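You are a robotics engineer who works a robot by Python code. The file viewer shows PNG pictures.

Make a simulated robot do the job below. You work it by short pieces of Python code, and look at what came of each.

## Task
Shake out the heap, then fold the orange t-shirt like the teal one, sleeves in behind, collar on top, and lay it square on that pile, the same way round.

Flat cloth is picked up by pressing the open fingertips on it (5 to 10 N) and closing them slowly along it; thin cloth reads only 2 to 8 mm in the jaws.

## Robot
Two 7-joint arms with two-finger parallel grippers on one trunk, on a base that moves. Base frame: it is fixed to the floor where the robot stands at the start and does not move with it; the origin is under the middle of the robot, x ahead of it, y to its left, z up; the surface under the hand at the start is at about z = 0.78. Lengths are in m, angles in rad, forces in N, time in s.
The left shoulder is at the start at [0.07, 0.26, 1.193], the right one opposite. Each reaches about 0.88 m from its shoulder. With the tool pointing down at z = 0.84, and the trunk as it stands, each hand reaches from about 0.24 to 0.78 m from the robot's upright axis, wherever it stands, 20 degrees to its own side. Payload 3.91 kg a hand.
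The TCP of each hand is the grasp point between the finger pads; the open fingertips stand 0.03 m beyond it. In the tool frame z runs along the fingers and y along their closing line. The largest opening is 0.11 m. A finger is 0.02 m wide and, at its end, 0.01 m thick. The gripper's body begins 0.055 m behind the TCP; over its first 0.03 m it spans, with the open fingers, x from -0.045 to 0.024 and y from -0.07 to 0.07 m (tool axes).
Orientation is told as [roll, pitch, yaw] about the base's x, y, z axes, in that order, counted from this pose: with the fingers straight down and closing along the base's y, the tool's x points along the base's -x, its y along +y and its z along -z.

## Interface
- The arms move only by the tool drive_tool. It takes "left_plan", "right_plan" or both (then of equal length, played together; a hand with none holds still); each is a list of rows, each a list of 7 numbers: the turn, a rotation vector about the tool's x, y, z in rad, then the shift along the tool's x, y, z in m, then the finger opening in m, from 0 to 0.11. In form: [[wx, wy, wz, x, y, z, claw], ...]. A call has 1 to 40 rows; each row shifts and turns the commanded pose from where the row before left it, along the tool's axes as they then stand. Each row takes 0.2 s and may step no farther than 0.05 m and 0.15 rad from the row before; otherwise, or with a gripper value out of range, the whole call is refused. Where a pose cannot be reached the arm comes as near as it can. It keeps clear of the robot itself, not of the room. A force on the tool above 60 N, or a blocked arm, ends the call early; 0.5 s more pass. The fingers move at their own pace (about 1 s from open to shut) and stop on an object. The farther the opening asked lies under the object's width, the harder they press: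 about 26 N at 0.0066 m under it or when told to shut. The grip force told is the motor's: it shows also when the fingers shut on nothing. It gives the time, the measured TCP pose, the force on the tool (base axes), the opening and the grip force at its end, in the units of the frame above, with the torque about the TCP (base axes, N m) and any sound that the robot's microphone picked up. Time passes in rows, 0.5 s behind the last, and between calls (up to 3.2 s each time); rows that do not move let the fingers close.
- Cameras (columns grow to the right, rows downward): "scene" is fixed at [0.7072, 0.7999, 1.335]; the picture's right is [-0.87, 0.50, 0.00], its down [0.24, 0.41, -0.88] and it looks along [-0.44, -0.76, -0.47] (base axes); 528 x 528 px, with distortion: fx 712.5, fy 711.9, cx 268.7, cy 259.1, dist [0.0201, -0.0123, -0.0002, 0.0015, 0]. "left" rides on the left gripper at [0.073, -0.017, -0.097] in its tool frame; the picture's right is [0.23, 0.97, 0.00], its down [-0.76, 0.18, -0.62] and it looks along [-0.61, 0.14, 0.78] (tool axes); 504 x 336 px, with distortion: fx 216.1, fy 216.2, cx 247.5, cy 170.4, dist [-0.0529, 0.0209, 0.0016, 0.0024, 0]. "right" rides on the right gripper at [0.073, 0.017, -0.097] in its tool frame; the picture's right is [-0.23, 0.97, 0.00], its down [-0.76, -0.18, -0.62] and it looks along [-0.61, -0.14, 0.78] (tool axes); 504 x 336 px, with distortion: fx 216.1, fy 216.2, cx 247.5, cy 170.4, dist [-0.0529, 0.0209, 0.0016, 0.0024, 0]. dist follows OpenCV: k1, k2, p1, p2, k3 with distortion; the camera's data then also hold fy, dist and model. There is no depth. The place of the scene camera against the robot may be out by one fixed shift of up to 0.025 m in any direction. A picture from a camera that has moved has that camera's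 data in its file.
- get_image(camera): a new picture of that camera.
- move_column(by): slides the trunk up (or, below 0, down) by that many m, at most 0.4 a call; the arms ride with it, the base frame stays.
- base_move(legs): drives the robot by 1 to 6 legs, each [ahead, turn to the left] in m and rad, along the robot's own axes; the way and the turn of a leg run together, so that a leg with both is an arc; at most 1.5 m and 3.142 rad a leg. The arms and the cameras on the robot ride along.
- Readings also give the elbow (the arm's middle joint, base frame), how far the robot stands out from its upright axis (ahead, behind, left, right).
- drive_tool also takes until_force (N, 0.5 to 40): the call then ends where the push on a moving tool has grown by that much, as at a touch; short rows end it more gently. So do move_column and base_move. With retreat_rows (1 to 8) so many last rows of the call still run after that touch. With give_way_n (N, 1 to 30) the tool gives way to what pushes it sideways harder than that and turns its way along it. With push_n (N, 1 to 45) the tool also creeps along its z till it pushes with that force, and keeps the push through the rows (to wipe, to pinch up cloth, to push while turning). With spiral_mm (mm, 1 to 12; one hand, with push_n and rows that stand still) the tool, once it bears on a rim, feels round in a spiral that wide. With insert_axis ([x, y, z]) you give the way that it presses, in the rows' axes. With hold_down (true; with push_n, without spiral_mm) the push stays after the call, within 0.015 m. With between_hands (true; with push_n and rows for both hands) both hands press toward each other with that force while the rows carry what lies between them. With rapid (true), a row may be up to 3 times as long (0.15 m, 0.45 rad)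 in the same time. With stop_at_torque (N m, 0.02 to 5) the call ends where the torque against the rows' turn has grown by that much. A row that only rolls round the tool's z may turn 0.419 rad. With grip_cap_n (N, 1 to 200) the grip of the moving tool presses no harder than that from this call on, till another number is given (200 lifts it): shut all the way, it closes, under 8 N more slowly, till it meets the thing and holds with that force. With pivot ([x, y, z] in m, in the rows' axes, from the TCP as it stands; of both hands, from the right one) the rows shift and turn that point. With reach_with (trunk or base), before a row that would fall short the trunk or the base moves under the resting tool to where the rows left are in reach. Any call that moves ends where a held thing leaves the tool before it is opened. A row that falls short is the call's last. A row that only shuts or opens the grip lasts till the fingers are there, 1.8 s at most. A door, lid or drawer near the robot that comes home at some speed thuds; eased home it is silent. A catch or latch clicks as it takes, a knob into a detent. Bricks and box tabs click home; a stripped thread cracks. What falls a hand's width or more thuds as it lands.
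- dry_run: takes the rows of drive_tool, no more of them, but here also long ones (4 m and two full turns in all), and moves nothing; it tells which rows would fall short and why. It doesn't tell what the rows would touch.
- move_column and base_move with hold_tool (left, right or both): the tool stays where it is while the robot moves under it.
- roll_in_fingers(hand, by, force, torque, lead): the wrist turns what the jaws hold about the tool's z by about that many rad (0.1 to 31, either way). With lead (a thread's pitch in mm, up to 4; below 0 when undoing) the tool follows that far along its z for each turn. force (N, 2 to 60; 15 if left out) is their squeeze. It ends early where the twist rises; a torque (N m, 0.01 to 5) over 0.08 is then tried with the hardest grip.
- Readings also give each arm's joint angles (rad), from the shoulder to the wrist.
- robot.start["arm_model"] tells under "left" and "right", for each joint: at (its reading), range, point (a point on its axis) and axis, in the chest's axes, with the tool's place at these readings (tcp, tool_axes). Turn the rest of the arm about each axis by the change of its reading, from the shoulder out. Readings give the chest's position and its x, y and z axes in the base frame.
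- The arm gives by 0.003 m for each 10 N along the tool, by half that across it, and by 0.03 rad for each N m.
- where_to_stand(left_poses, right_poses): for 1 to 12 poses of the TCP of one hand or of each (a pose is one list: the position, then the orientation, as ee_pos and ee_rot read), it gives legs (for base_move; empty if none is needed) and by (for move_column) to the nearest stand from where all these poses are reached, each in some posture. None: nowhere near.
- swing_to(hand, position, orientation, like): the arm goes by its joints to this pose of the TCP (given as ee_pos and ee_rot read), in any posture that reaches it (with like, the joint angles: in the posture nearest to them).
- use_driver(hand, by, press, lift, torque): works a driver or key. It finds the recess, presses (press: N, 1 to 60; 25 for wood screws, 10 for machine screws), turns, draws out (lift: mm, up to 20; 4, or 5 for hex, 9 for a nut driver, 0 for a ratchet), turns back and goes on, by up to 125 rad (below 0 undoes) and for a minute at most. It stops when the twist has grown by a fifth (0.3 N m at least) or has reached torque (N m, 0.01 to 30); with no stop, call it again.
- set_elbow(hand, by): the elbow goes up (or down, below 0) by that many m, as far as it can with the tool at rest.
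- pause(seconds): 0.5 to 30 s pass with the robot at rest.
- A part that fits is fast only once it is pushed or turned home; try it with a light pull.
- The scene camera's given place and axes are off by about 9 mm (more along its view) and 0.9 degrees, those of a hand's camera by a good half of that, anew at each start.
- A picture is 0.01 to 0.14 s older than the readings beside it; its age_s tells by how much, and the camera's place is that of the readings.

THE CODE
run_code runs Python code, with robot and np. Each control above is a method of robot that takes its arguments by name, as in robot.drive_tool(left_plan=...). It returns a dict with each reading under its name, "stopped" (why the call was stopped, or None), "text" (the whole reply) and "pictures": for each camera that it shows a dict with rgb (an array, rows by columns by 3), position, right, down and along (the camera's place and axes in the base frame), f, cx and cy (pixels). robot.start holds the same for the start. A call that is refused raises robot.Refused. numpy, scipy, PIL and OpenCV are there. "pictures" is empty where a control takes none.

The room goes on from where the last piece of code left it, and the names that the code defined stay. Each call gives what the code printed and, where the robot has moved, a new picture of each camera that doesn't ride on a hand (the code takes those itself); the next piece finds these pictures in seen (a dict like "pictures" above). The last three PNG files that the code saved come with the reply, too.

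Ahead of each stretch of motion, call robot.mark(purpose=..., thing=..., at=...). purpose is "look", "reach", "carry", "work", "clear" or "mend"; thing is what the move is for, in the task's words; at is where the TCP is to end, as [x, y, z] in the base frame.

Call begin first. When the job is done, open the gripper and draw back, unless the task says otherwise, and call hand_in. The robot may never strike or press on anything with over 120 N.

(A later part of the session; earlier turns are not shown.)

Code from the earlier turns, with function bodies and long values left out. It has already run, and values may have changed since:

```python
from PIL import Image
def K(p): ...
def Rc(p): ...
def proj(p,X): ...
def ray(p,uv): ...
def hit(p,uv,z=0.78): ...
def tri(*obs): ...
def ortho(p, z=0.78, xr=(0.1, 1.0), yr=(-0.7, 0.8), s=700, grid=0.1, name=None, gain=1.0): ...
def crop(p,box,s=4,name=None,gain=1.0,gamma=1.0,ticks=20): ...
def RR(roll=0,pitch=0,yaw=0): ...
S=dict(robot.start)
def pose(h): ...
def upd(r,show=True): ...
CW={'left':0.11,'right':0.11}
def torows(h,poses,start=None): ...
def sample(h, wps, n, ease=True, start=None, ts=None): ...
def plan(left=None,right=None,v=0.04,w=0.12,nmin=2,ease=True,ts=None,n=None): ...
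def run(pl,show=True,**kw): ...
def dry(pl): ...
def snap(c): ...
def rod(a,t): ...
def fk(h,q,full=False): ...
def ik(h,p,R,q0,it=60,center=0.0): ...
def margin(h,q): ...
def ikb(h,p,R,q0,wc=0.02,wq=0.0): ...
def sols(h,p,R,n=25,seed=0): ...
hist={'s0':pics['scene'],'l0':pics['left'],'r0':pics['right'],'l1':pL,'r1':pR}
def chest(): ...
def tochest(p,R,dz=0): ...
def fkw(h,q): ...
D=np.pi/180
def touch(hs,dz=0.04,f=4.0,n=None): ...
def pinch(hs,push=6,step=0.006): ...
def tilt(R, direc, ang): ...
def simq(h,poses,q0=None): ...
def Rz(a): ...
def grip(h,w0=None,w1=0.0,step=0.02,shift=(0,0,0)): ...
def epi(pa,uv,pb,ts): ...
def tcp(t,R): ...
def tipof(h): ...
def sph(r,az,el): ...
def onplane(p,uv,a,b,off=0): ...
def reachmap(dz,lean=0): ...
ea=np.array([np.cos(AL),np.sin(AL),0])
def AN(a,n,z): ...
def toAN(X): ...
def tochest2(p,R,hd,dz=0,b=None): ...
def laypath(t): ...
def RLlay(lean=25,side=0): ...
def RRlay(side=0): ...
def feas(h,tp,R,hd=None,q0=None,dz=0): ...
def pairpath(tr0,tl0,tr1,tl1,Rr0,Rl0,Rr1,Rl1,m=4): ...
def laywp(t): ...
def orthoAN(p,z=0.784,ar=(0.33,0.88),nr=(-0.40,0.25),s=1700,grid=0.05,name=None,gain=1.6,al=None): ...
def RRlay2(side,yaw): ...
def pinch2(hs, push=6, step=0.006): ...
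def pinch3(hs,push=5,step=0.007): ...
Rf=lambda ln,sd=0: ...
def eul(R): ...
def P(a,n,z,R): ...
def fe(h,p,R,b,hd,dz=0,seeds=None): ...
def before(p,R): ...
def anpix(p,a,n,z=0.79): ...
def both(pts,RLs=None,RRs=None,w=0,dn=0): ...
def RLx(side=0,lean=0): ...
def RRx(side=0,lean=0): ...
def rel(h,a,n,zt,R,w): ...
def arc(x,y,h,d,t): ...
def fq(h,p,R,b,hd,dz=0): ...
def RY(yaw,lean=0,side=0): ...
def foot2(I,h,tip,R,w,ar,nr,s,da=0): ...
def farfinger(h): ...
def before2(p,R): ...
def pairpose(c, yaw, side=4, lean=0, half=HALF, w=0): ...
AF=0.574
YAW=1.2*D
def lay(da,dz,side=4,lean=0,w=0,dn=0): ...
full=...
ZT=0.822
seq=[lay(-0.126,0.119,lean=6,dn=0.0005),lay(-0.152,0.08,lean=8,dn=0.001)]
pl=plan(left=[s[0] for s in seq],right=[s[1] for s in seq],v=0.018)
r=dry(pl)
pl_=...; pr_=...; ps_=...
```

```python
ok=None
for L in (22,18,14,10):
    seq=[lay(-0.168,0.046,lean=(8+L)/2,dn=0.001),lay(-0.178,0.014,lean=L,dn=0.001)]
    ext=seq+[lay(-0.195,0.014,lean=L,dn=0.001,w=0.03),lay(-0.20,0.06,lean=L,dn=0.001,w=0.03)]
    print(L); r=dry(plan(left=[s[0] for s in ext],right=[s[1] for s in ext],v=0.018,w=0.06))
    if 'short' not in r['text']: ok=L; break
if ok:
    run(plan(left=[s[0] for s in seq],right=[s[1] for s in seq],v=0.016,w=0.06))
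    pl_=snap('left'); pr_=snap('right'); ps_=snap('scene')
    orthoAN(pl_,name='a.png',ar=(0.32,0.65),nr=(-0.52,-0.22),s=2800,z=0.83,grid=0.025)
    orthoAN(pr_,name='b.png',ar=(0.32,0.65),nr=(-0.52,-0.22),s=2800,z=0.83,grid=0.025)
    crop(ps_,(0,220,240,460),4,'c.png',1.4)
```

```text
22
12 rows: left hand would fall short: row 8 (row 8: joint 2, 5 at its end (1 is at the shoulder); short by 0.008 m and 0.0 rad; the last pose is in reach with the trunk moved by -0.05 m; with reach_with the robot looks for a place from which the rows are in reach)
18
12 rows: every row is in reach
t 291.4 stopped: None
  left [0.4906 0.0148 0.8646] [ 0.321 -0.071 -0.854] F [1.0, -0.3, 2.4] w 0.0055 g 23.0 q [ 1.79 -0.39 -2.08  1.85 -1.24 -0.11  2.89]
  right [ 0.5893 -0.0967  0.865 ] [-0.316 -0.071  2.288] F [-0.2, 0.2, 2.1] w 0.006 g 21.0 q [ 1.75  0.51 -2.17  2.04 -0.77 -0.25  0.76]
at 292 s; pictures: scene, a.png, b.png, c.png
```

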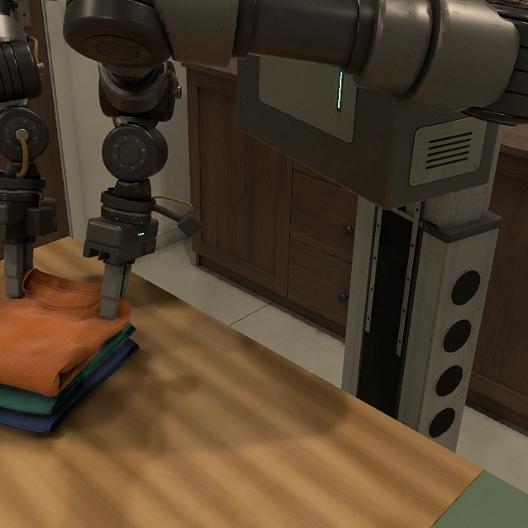

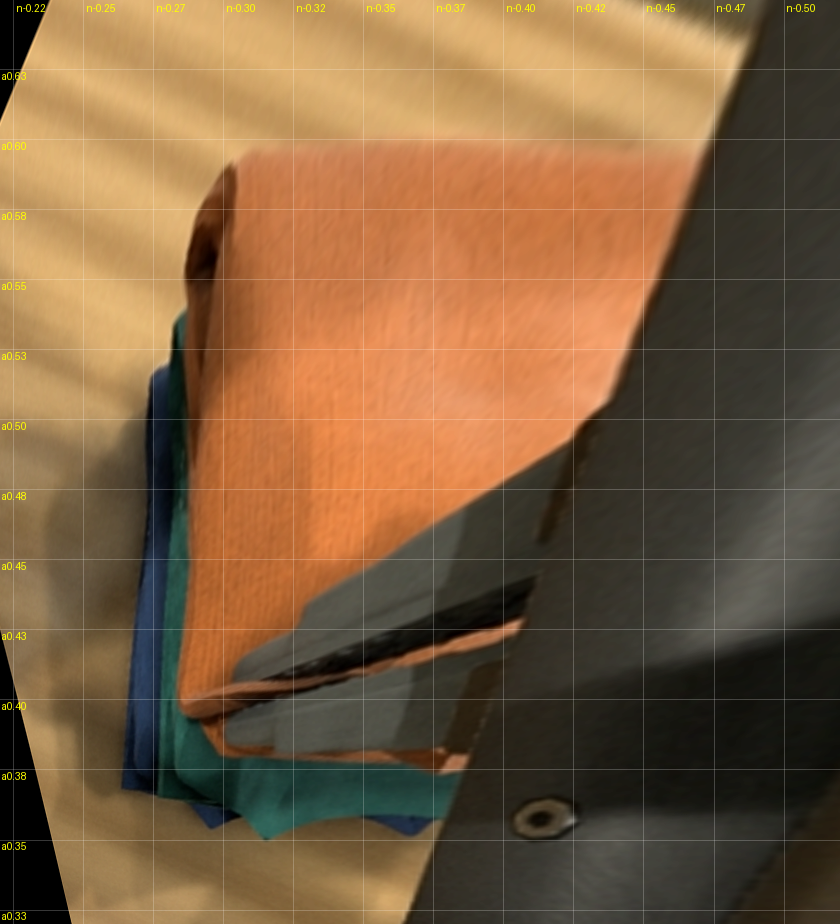

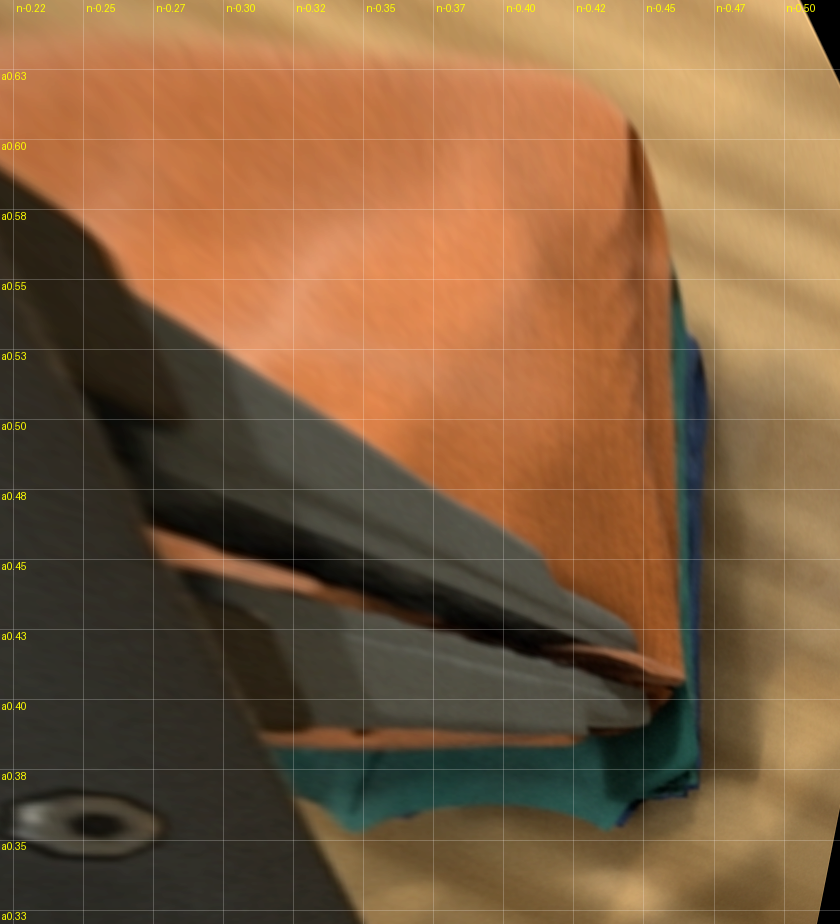

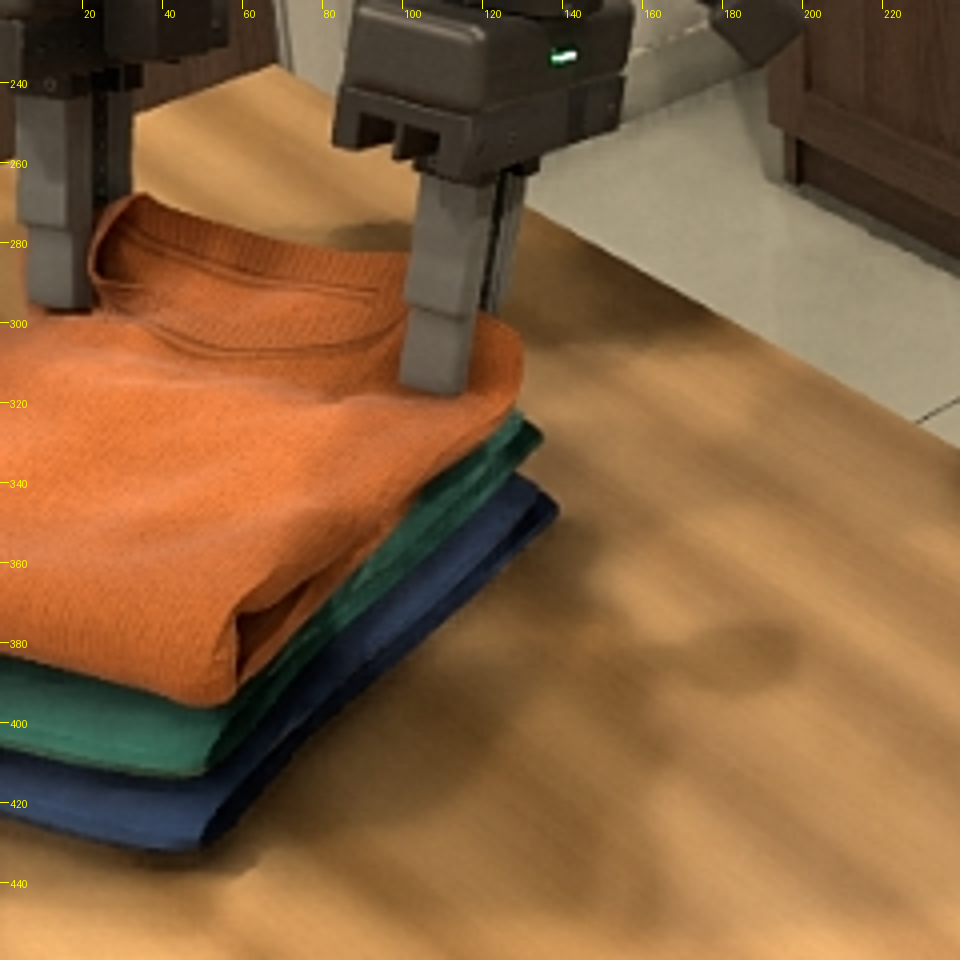

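```python
W={}
for h,Fx in(('left',RLx),('right',RRx)):
    p,R=pose(h); sg=np.sign(R[:,1]@ea); w0=S[h+'_width']
    F=p+0.03*R[:,2]+sg*(w0/2+0.005)*R[:,1]; print(h,np.round(toAN(F),4)); W[h]=[]
    for w,L,dz in((0.012,15,0.002),(0.021,11,0.003),(0.031,7,0.004),(0.042,4,0.005)):
        Q=Rz(YAW)@Fx(4,L); W[h].append((F+[0,0,dz]-0.03*Q[:,2]-sg*(w/2+0.005)*Q[:,1],Q,w))
pl={h+'_plan':torows(h,W[h]) for h in W}
r=dry(pl)
if 'short' not in r['text']:
    robot.mark(purpose='clear',thing='folded orange t-shirt on the pile',at=[float(x) for x in W['right'][-1][0]])
    run(pl)
    pl_=snap('left'); pr_=snap('right'); ps_=snap('scene')
    crop(pl_,(120,20,420,240),3.3,'a.png',1.5); crop(pr_,(90,20,390,240),3.3,'b.png',1.5)
    crop(ps_,(0,220,240,460),4,'c.png',1.4)
```

```text
left [ 0.4022 -0.3055  0.8386]
right [ 0.4062 -0.4507  0.839 ]
4 rows: every row is in reach
t 293.0 stopped: None
  left [0.4823 0.0072 0.872 ] [ 0.07  -0.075 -0.848] F [0.5, 0.3, 0.2] w 0.0426 g 0.1 q [ 1.74 -0.21 -1.97  1.88 -1.14 -0.06  2.74]
  right [ 0.5804 -0.1041  0.8715] [-0.073 -0.066  2.293] F [0.5, 0.4, 0.3] w 0.0426 g 0.0 q [ 1.81  0.4  -2.17  1.94 -0.92  0.02  0.82]
at 293 s; pictures: scene, a.png, b.png, c.png
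```

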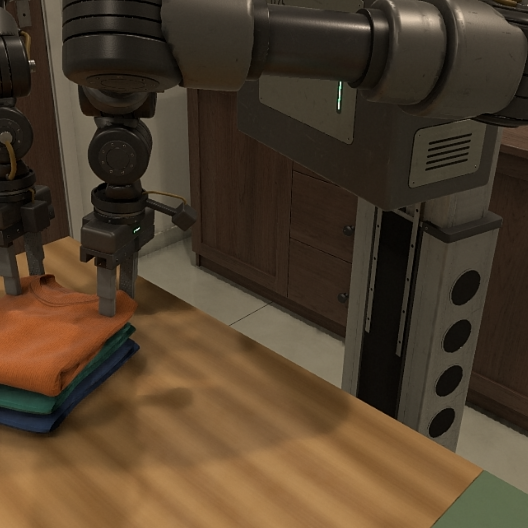

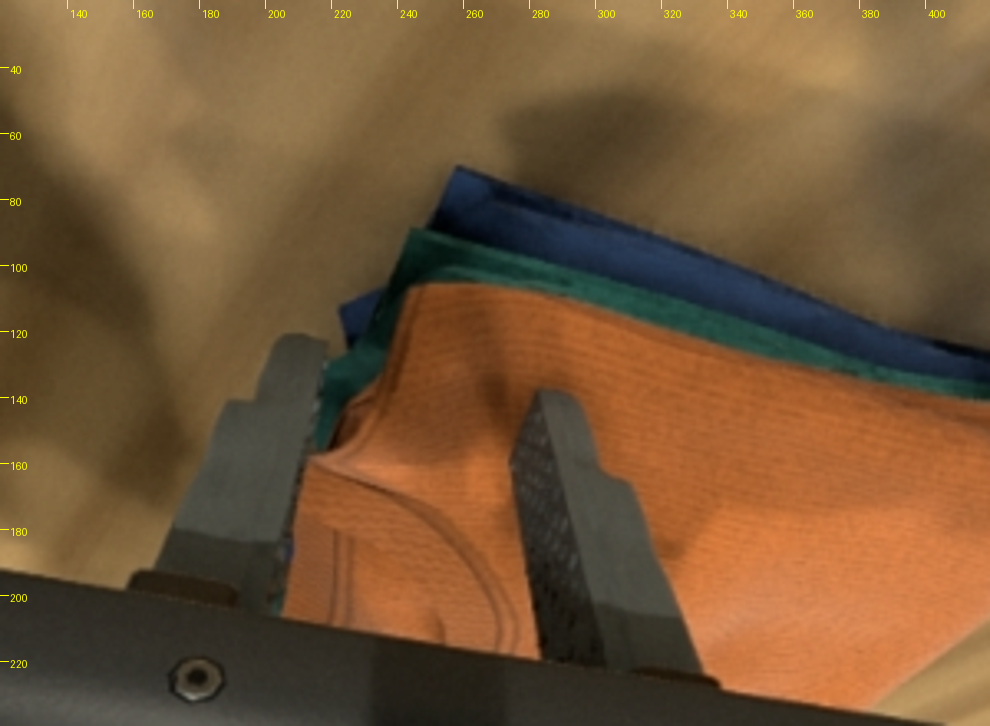

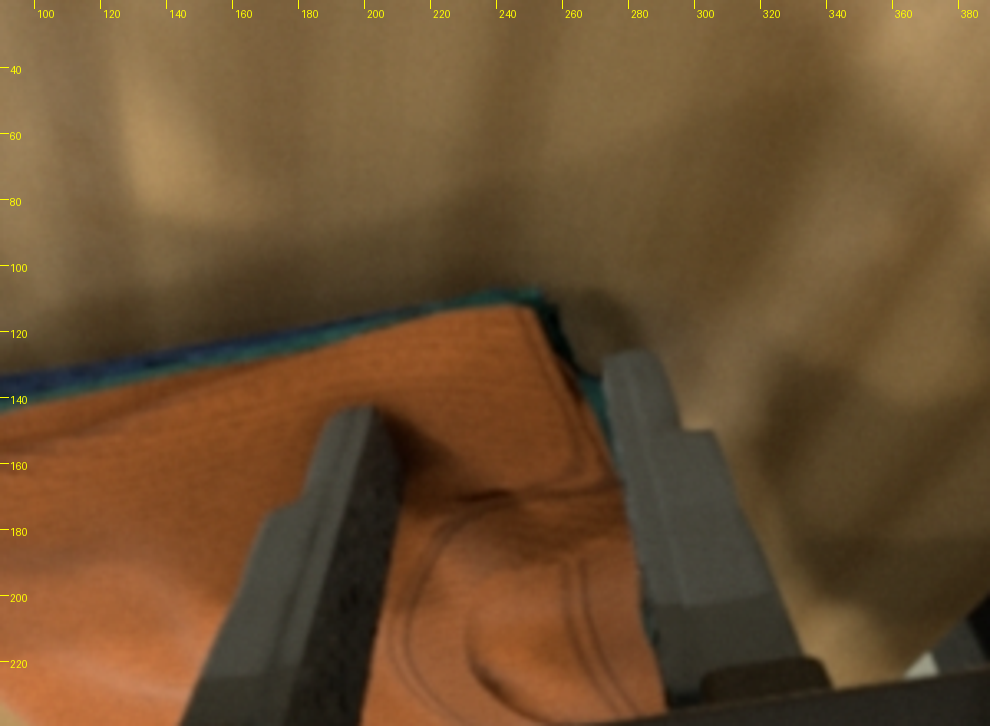

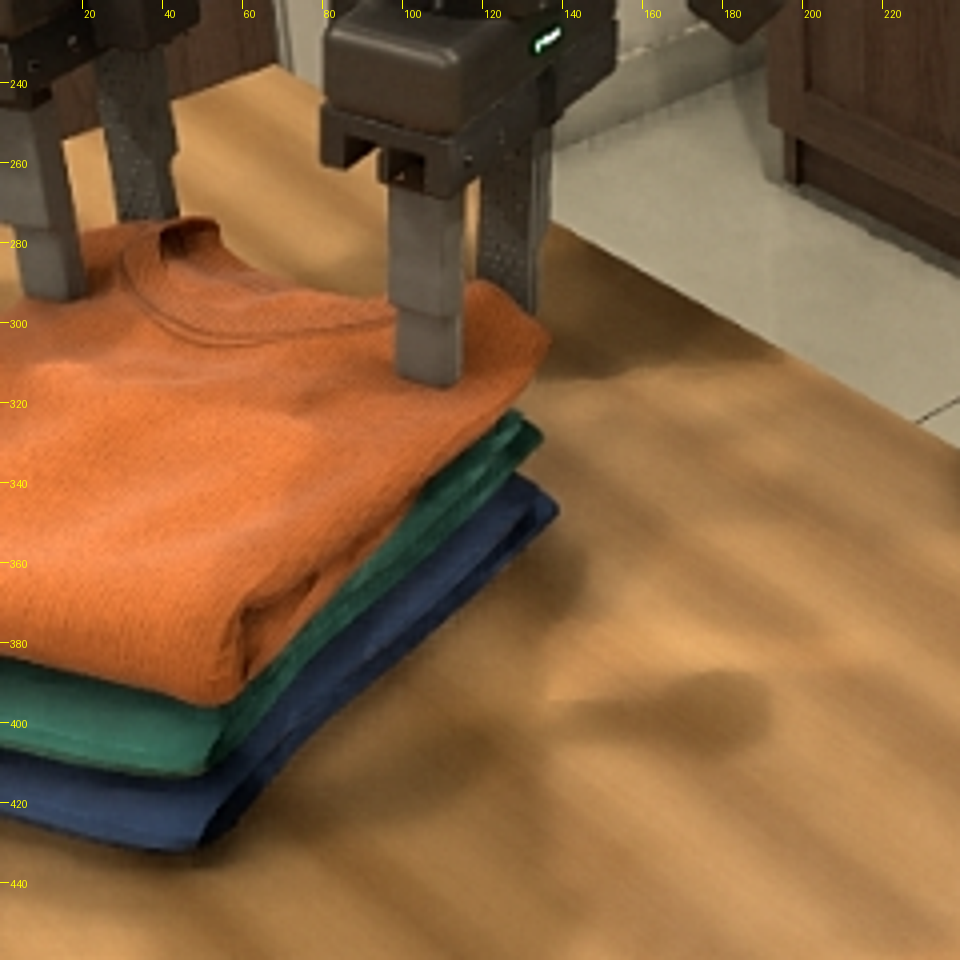

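```python
pL,QL=pose('left'); pR,QR=pose('right')
wl=[(pL+[0,0,0.05],QL,0.05),(AN(0.44,-0.265,1.04),RLx(2,0),0.09)]
wr=[(pR+[0,0,0.05],QR,0.05),(AN(0.44,-0.49,1.04),RRx(2,0),0.09)]
pl=plan(left=wl,right=wr,v=0.03)
r=dry(pl)
if 'short' not in r['text']:
    robot.mark(purpose='clear',thing='folded orange t-shirt on the pile',at=[float(x) for x in wr[-1][0]])
    run(pl)
    pl_=snap('left'); pr_=snap('right'); ps_=snap('scene'); hist['f0l']=pl_; hist['f0r']=pr_; hist['f0s']=ps_
    orthoAN(pl_,name='a.png',ar=(0.30,0.63),nr=(-0.53,-0.22),s=2800,z=0.843,grid=0.025,gain=1.3)
    orthoAN(pr_,name='b.png',ar=(0.30,0.63),nr=(-0.53,-0.22),s=2800,z=0.843,grid=0.025,gain=1.3)
    crop(ps_,(0,220,240,460),4,'c.png',1.4)
```

```text
9 rows: every row is in reach
t 295.6 stopped: None
  left [0.5086 0.0802 1.0392] [-0.002 -0.035 -0.873] F [0.8, 0.5, 0.3] w 0.0902 g 0.1 q [ 2.04  0.1  -1.75  2.   -1.23  0.34  2.58]
  right [ 0.6536 -0.0925  1.0396] [ 0.005 -0.04   2.271] F [0.2, -0.1, 0.2] w 0.0895 g 0.1 q [ 2.11  0.27 -2.14  1.62 -1.11  0.53  0.67]
at 296 s; pictures: scene, a.png, b.png, c.png
```

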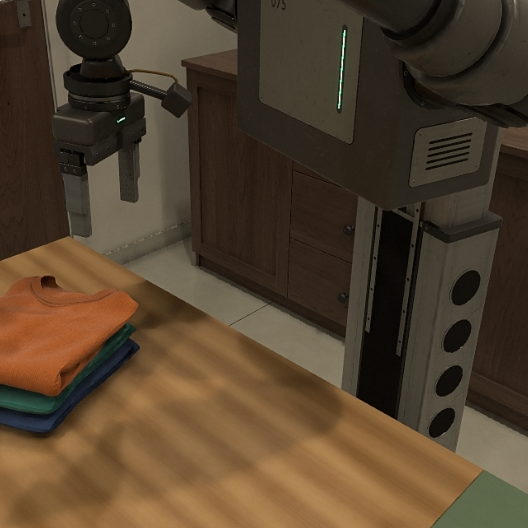

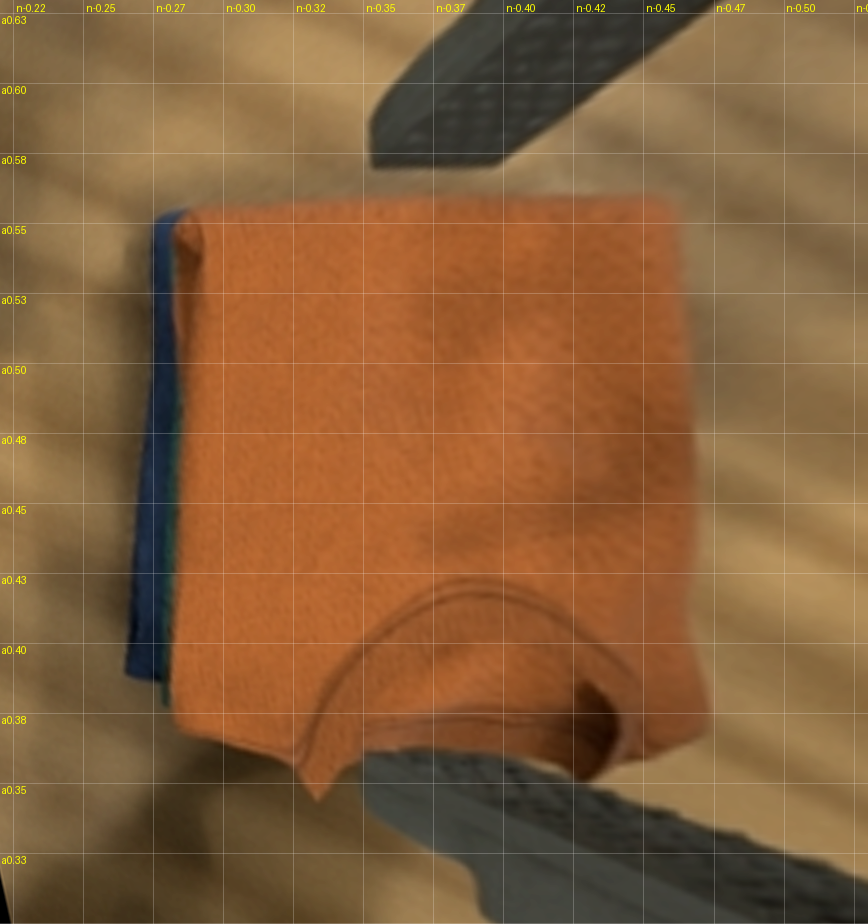

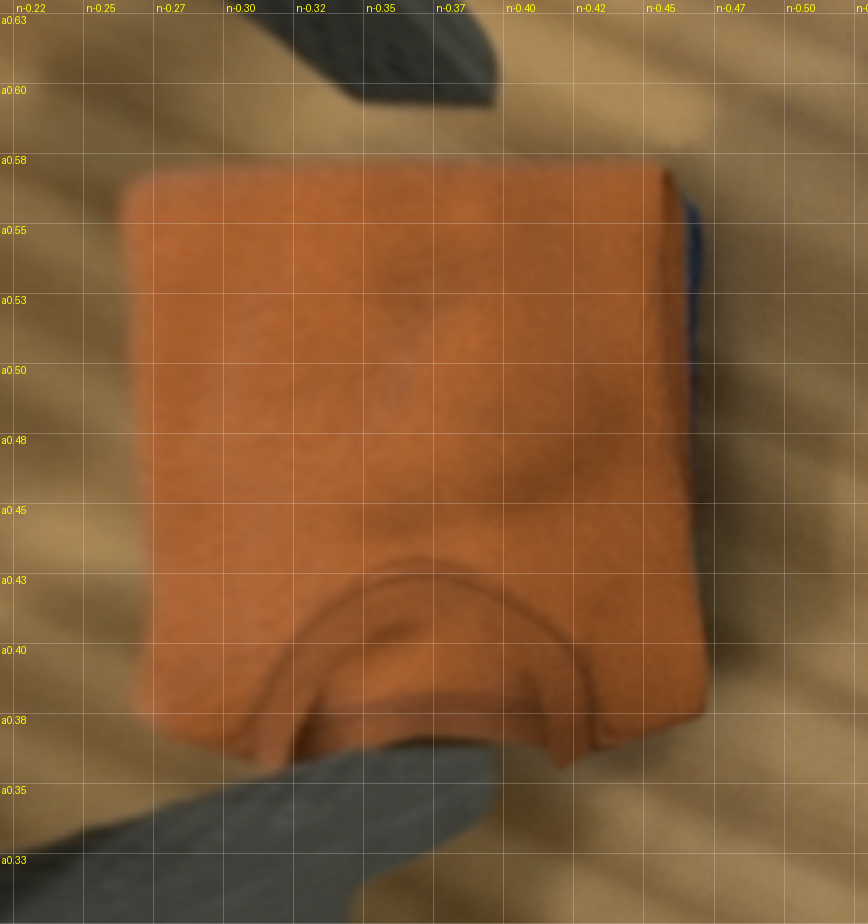

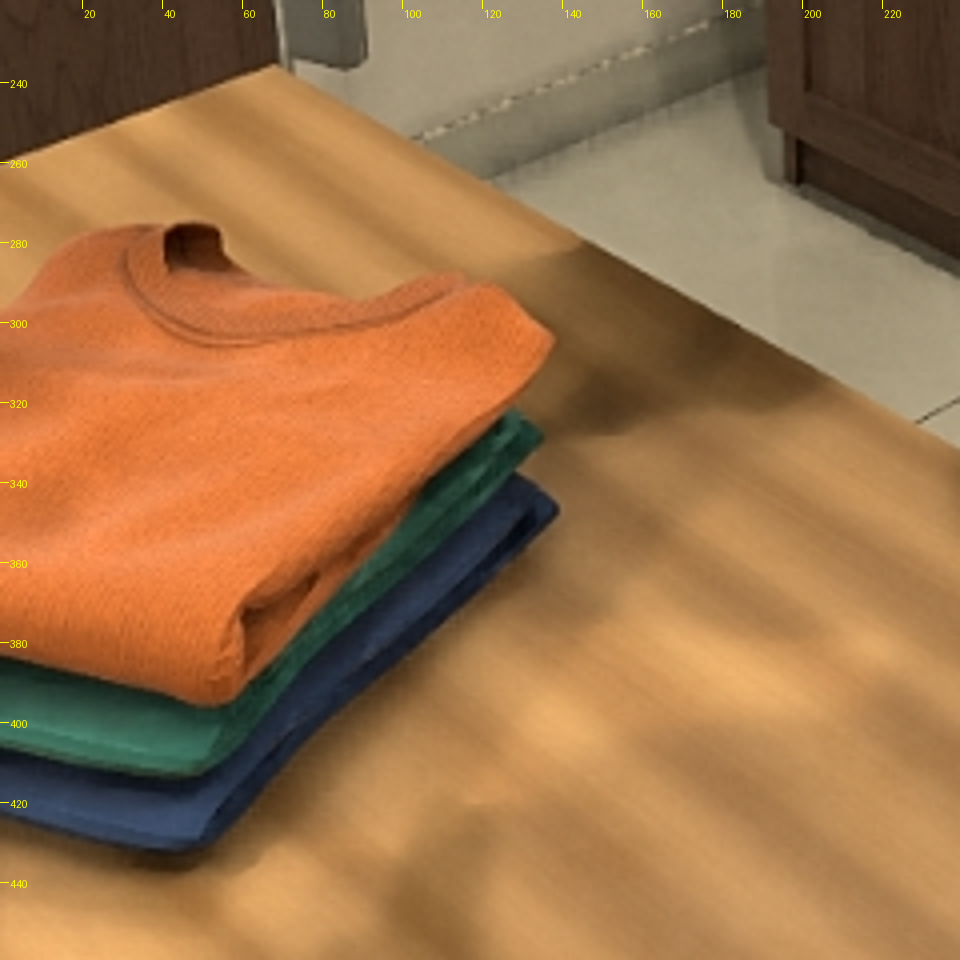

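```python
P_={}
for nm,l,r_ in [('farL',(0.554,-0.290),(0.564,-0.266)),('farR',(0.558,-0.461),(0.570,-0.457)),('shL',(0.370,-0.284),(0.374,-0.268)),('shR',(0.368,-0.473),(0.375,-0.472)),('neckR',(0.350,-0.429),(0.355,-0.419)),('collar front',(0.423,-0.391),(0.430,-0.372))]:
    X=tri((pl_,anpix(pl_,*l,z=0.843)),(pr_,anpix(pr_,*r_,z=0.843))); P_[nm]=toAN(X[0]); print(nm,np.round(P_[nm],4),np.round(X[1],4))
c=np.mean([P_[k] for k in('farL','farR','shL','shR')],0); ax=(P_['farL']+P_['farR']-P_['shL']-P_['shR'])/2
print('orange centre',np.round(c,4),'axis deg',np.degrees(np.arctan2(ax[1],ax[0])),'len',np.linalg.norm(ax[:2]),'w',P_['farL'][1]-P_['farR'][1],P_['shL'][1]-P_['shR'][1])
T=np.array([[0.569,-0.289],[0.574,-0.457],[0.381,-0.289],[0.380,-0.463]]); ta=(T[0]+T[1]-T[2]-T[3])/2
print('teal centre',T.mean(0),'axis deg',np.degrees(np.arctan2(ta[1],ta[0])),'len',np.linalg.norm(ta))
old=robot.start['pictures']['scene']
A_=crop(old,(0,250,170,450),3,None,1.4); B_=crop(ps_,(0,250,170,450),3,None,1.4)
I=Image.new('RGB',(A_.width*2,A_.height)); I.paste(A_,(0,0)); I.paste(B_,(A_.width,0)); I.save('a.png')
crop(pl_,(0,0,504,336),2.2,'b.png',1.3); crop(pr_,(0,0,504,336),2.2,'c.png',1.3)
```

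```text
farL [ 0.5513 -0.285   0.8597] [0.0043 0.0043]
farR [ 0.5619 -0.4593  0.8473] [0.0053 0.0053]
shL [ 0.3742 -0.28    0.8551] [0.0019 0.0019]
shR [ 0.3716 -0.4719  0.8436] [0.0034 0.0034]
neckR [ 0.3544 -0.4224  0.8505] [0.0024 0.0024]
collar front [ 0.4264 -0.3813  0.8571] [0.0034 0.0034]
orange centre [ 0.4648 -0.3741  0.8514] axis deg 1.188976177474925 len 0.18372595495380115 w 0.17436854761268739 0.1919137737838783
teal centre [ 0.476  -0.3745] axis deg 0.8998597149044044 len 0.19102355875650512
at 296 s; pictures: a.png, b.png, c.png
```

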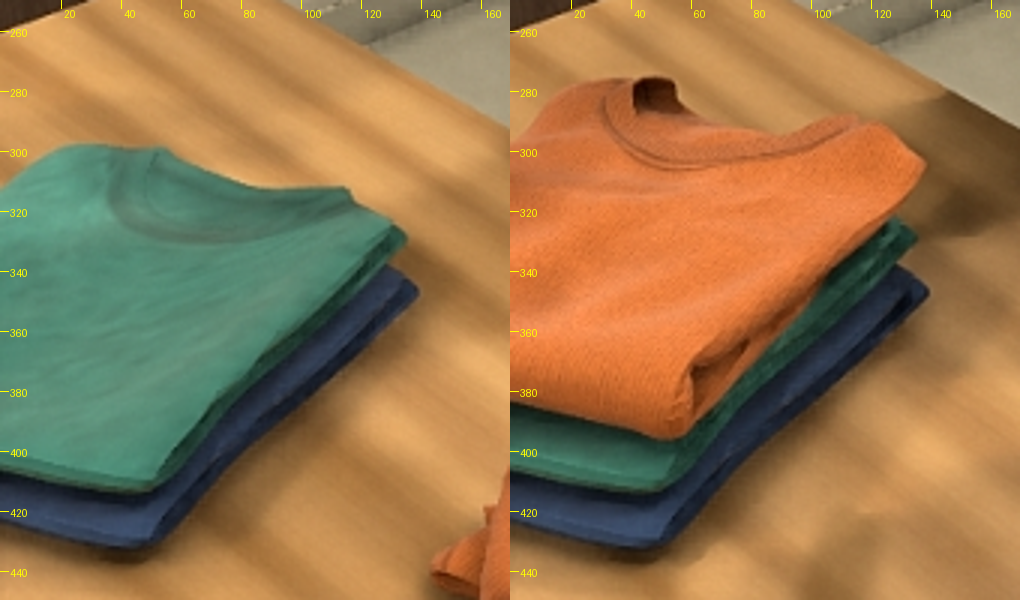

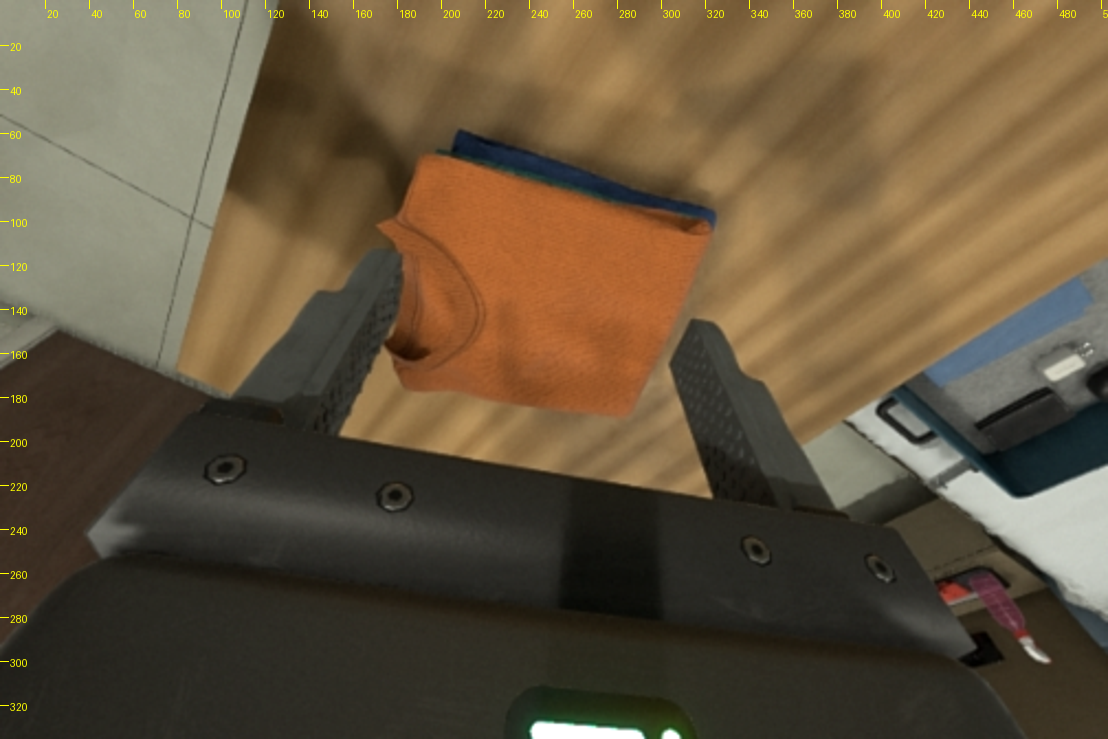

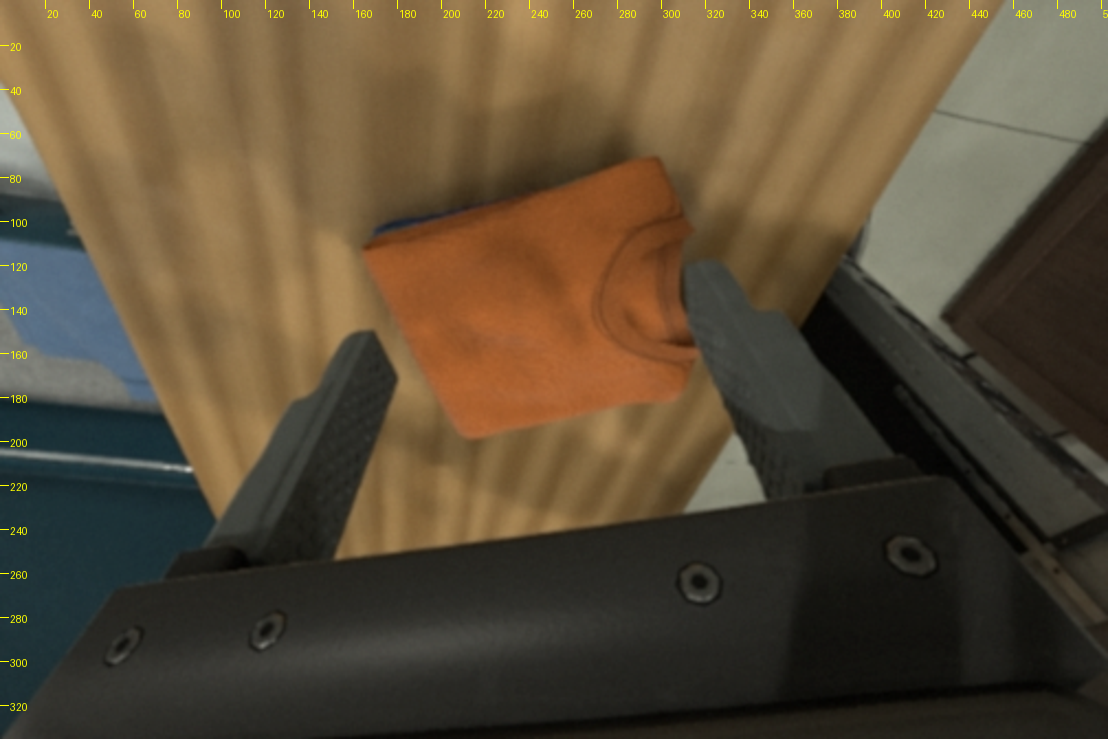

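Request:
hand_in()

```text
Handed in.
```

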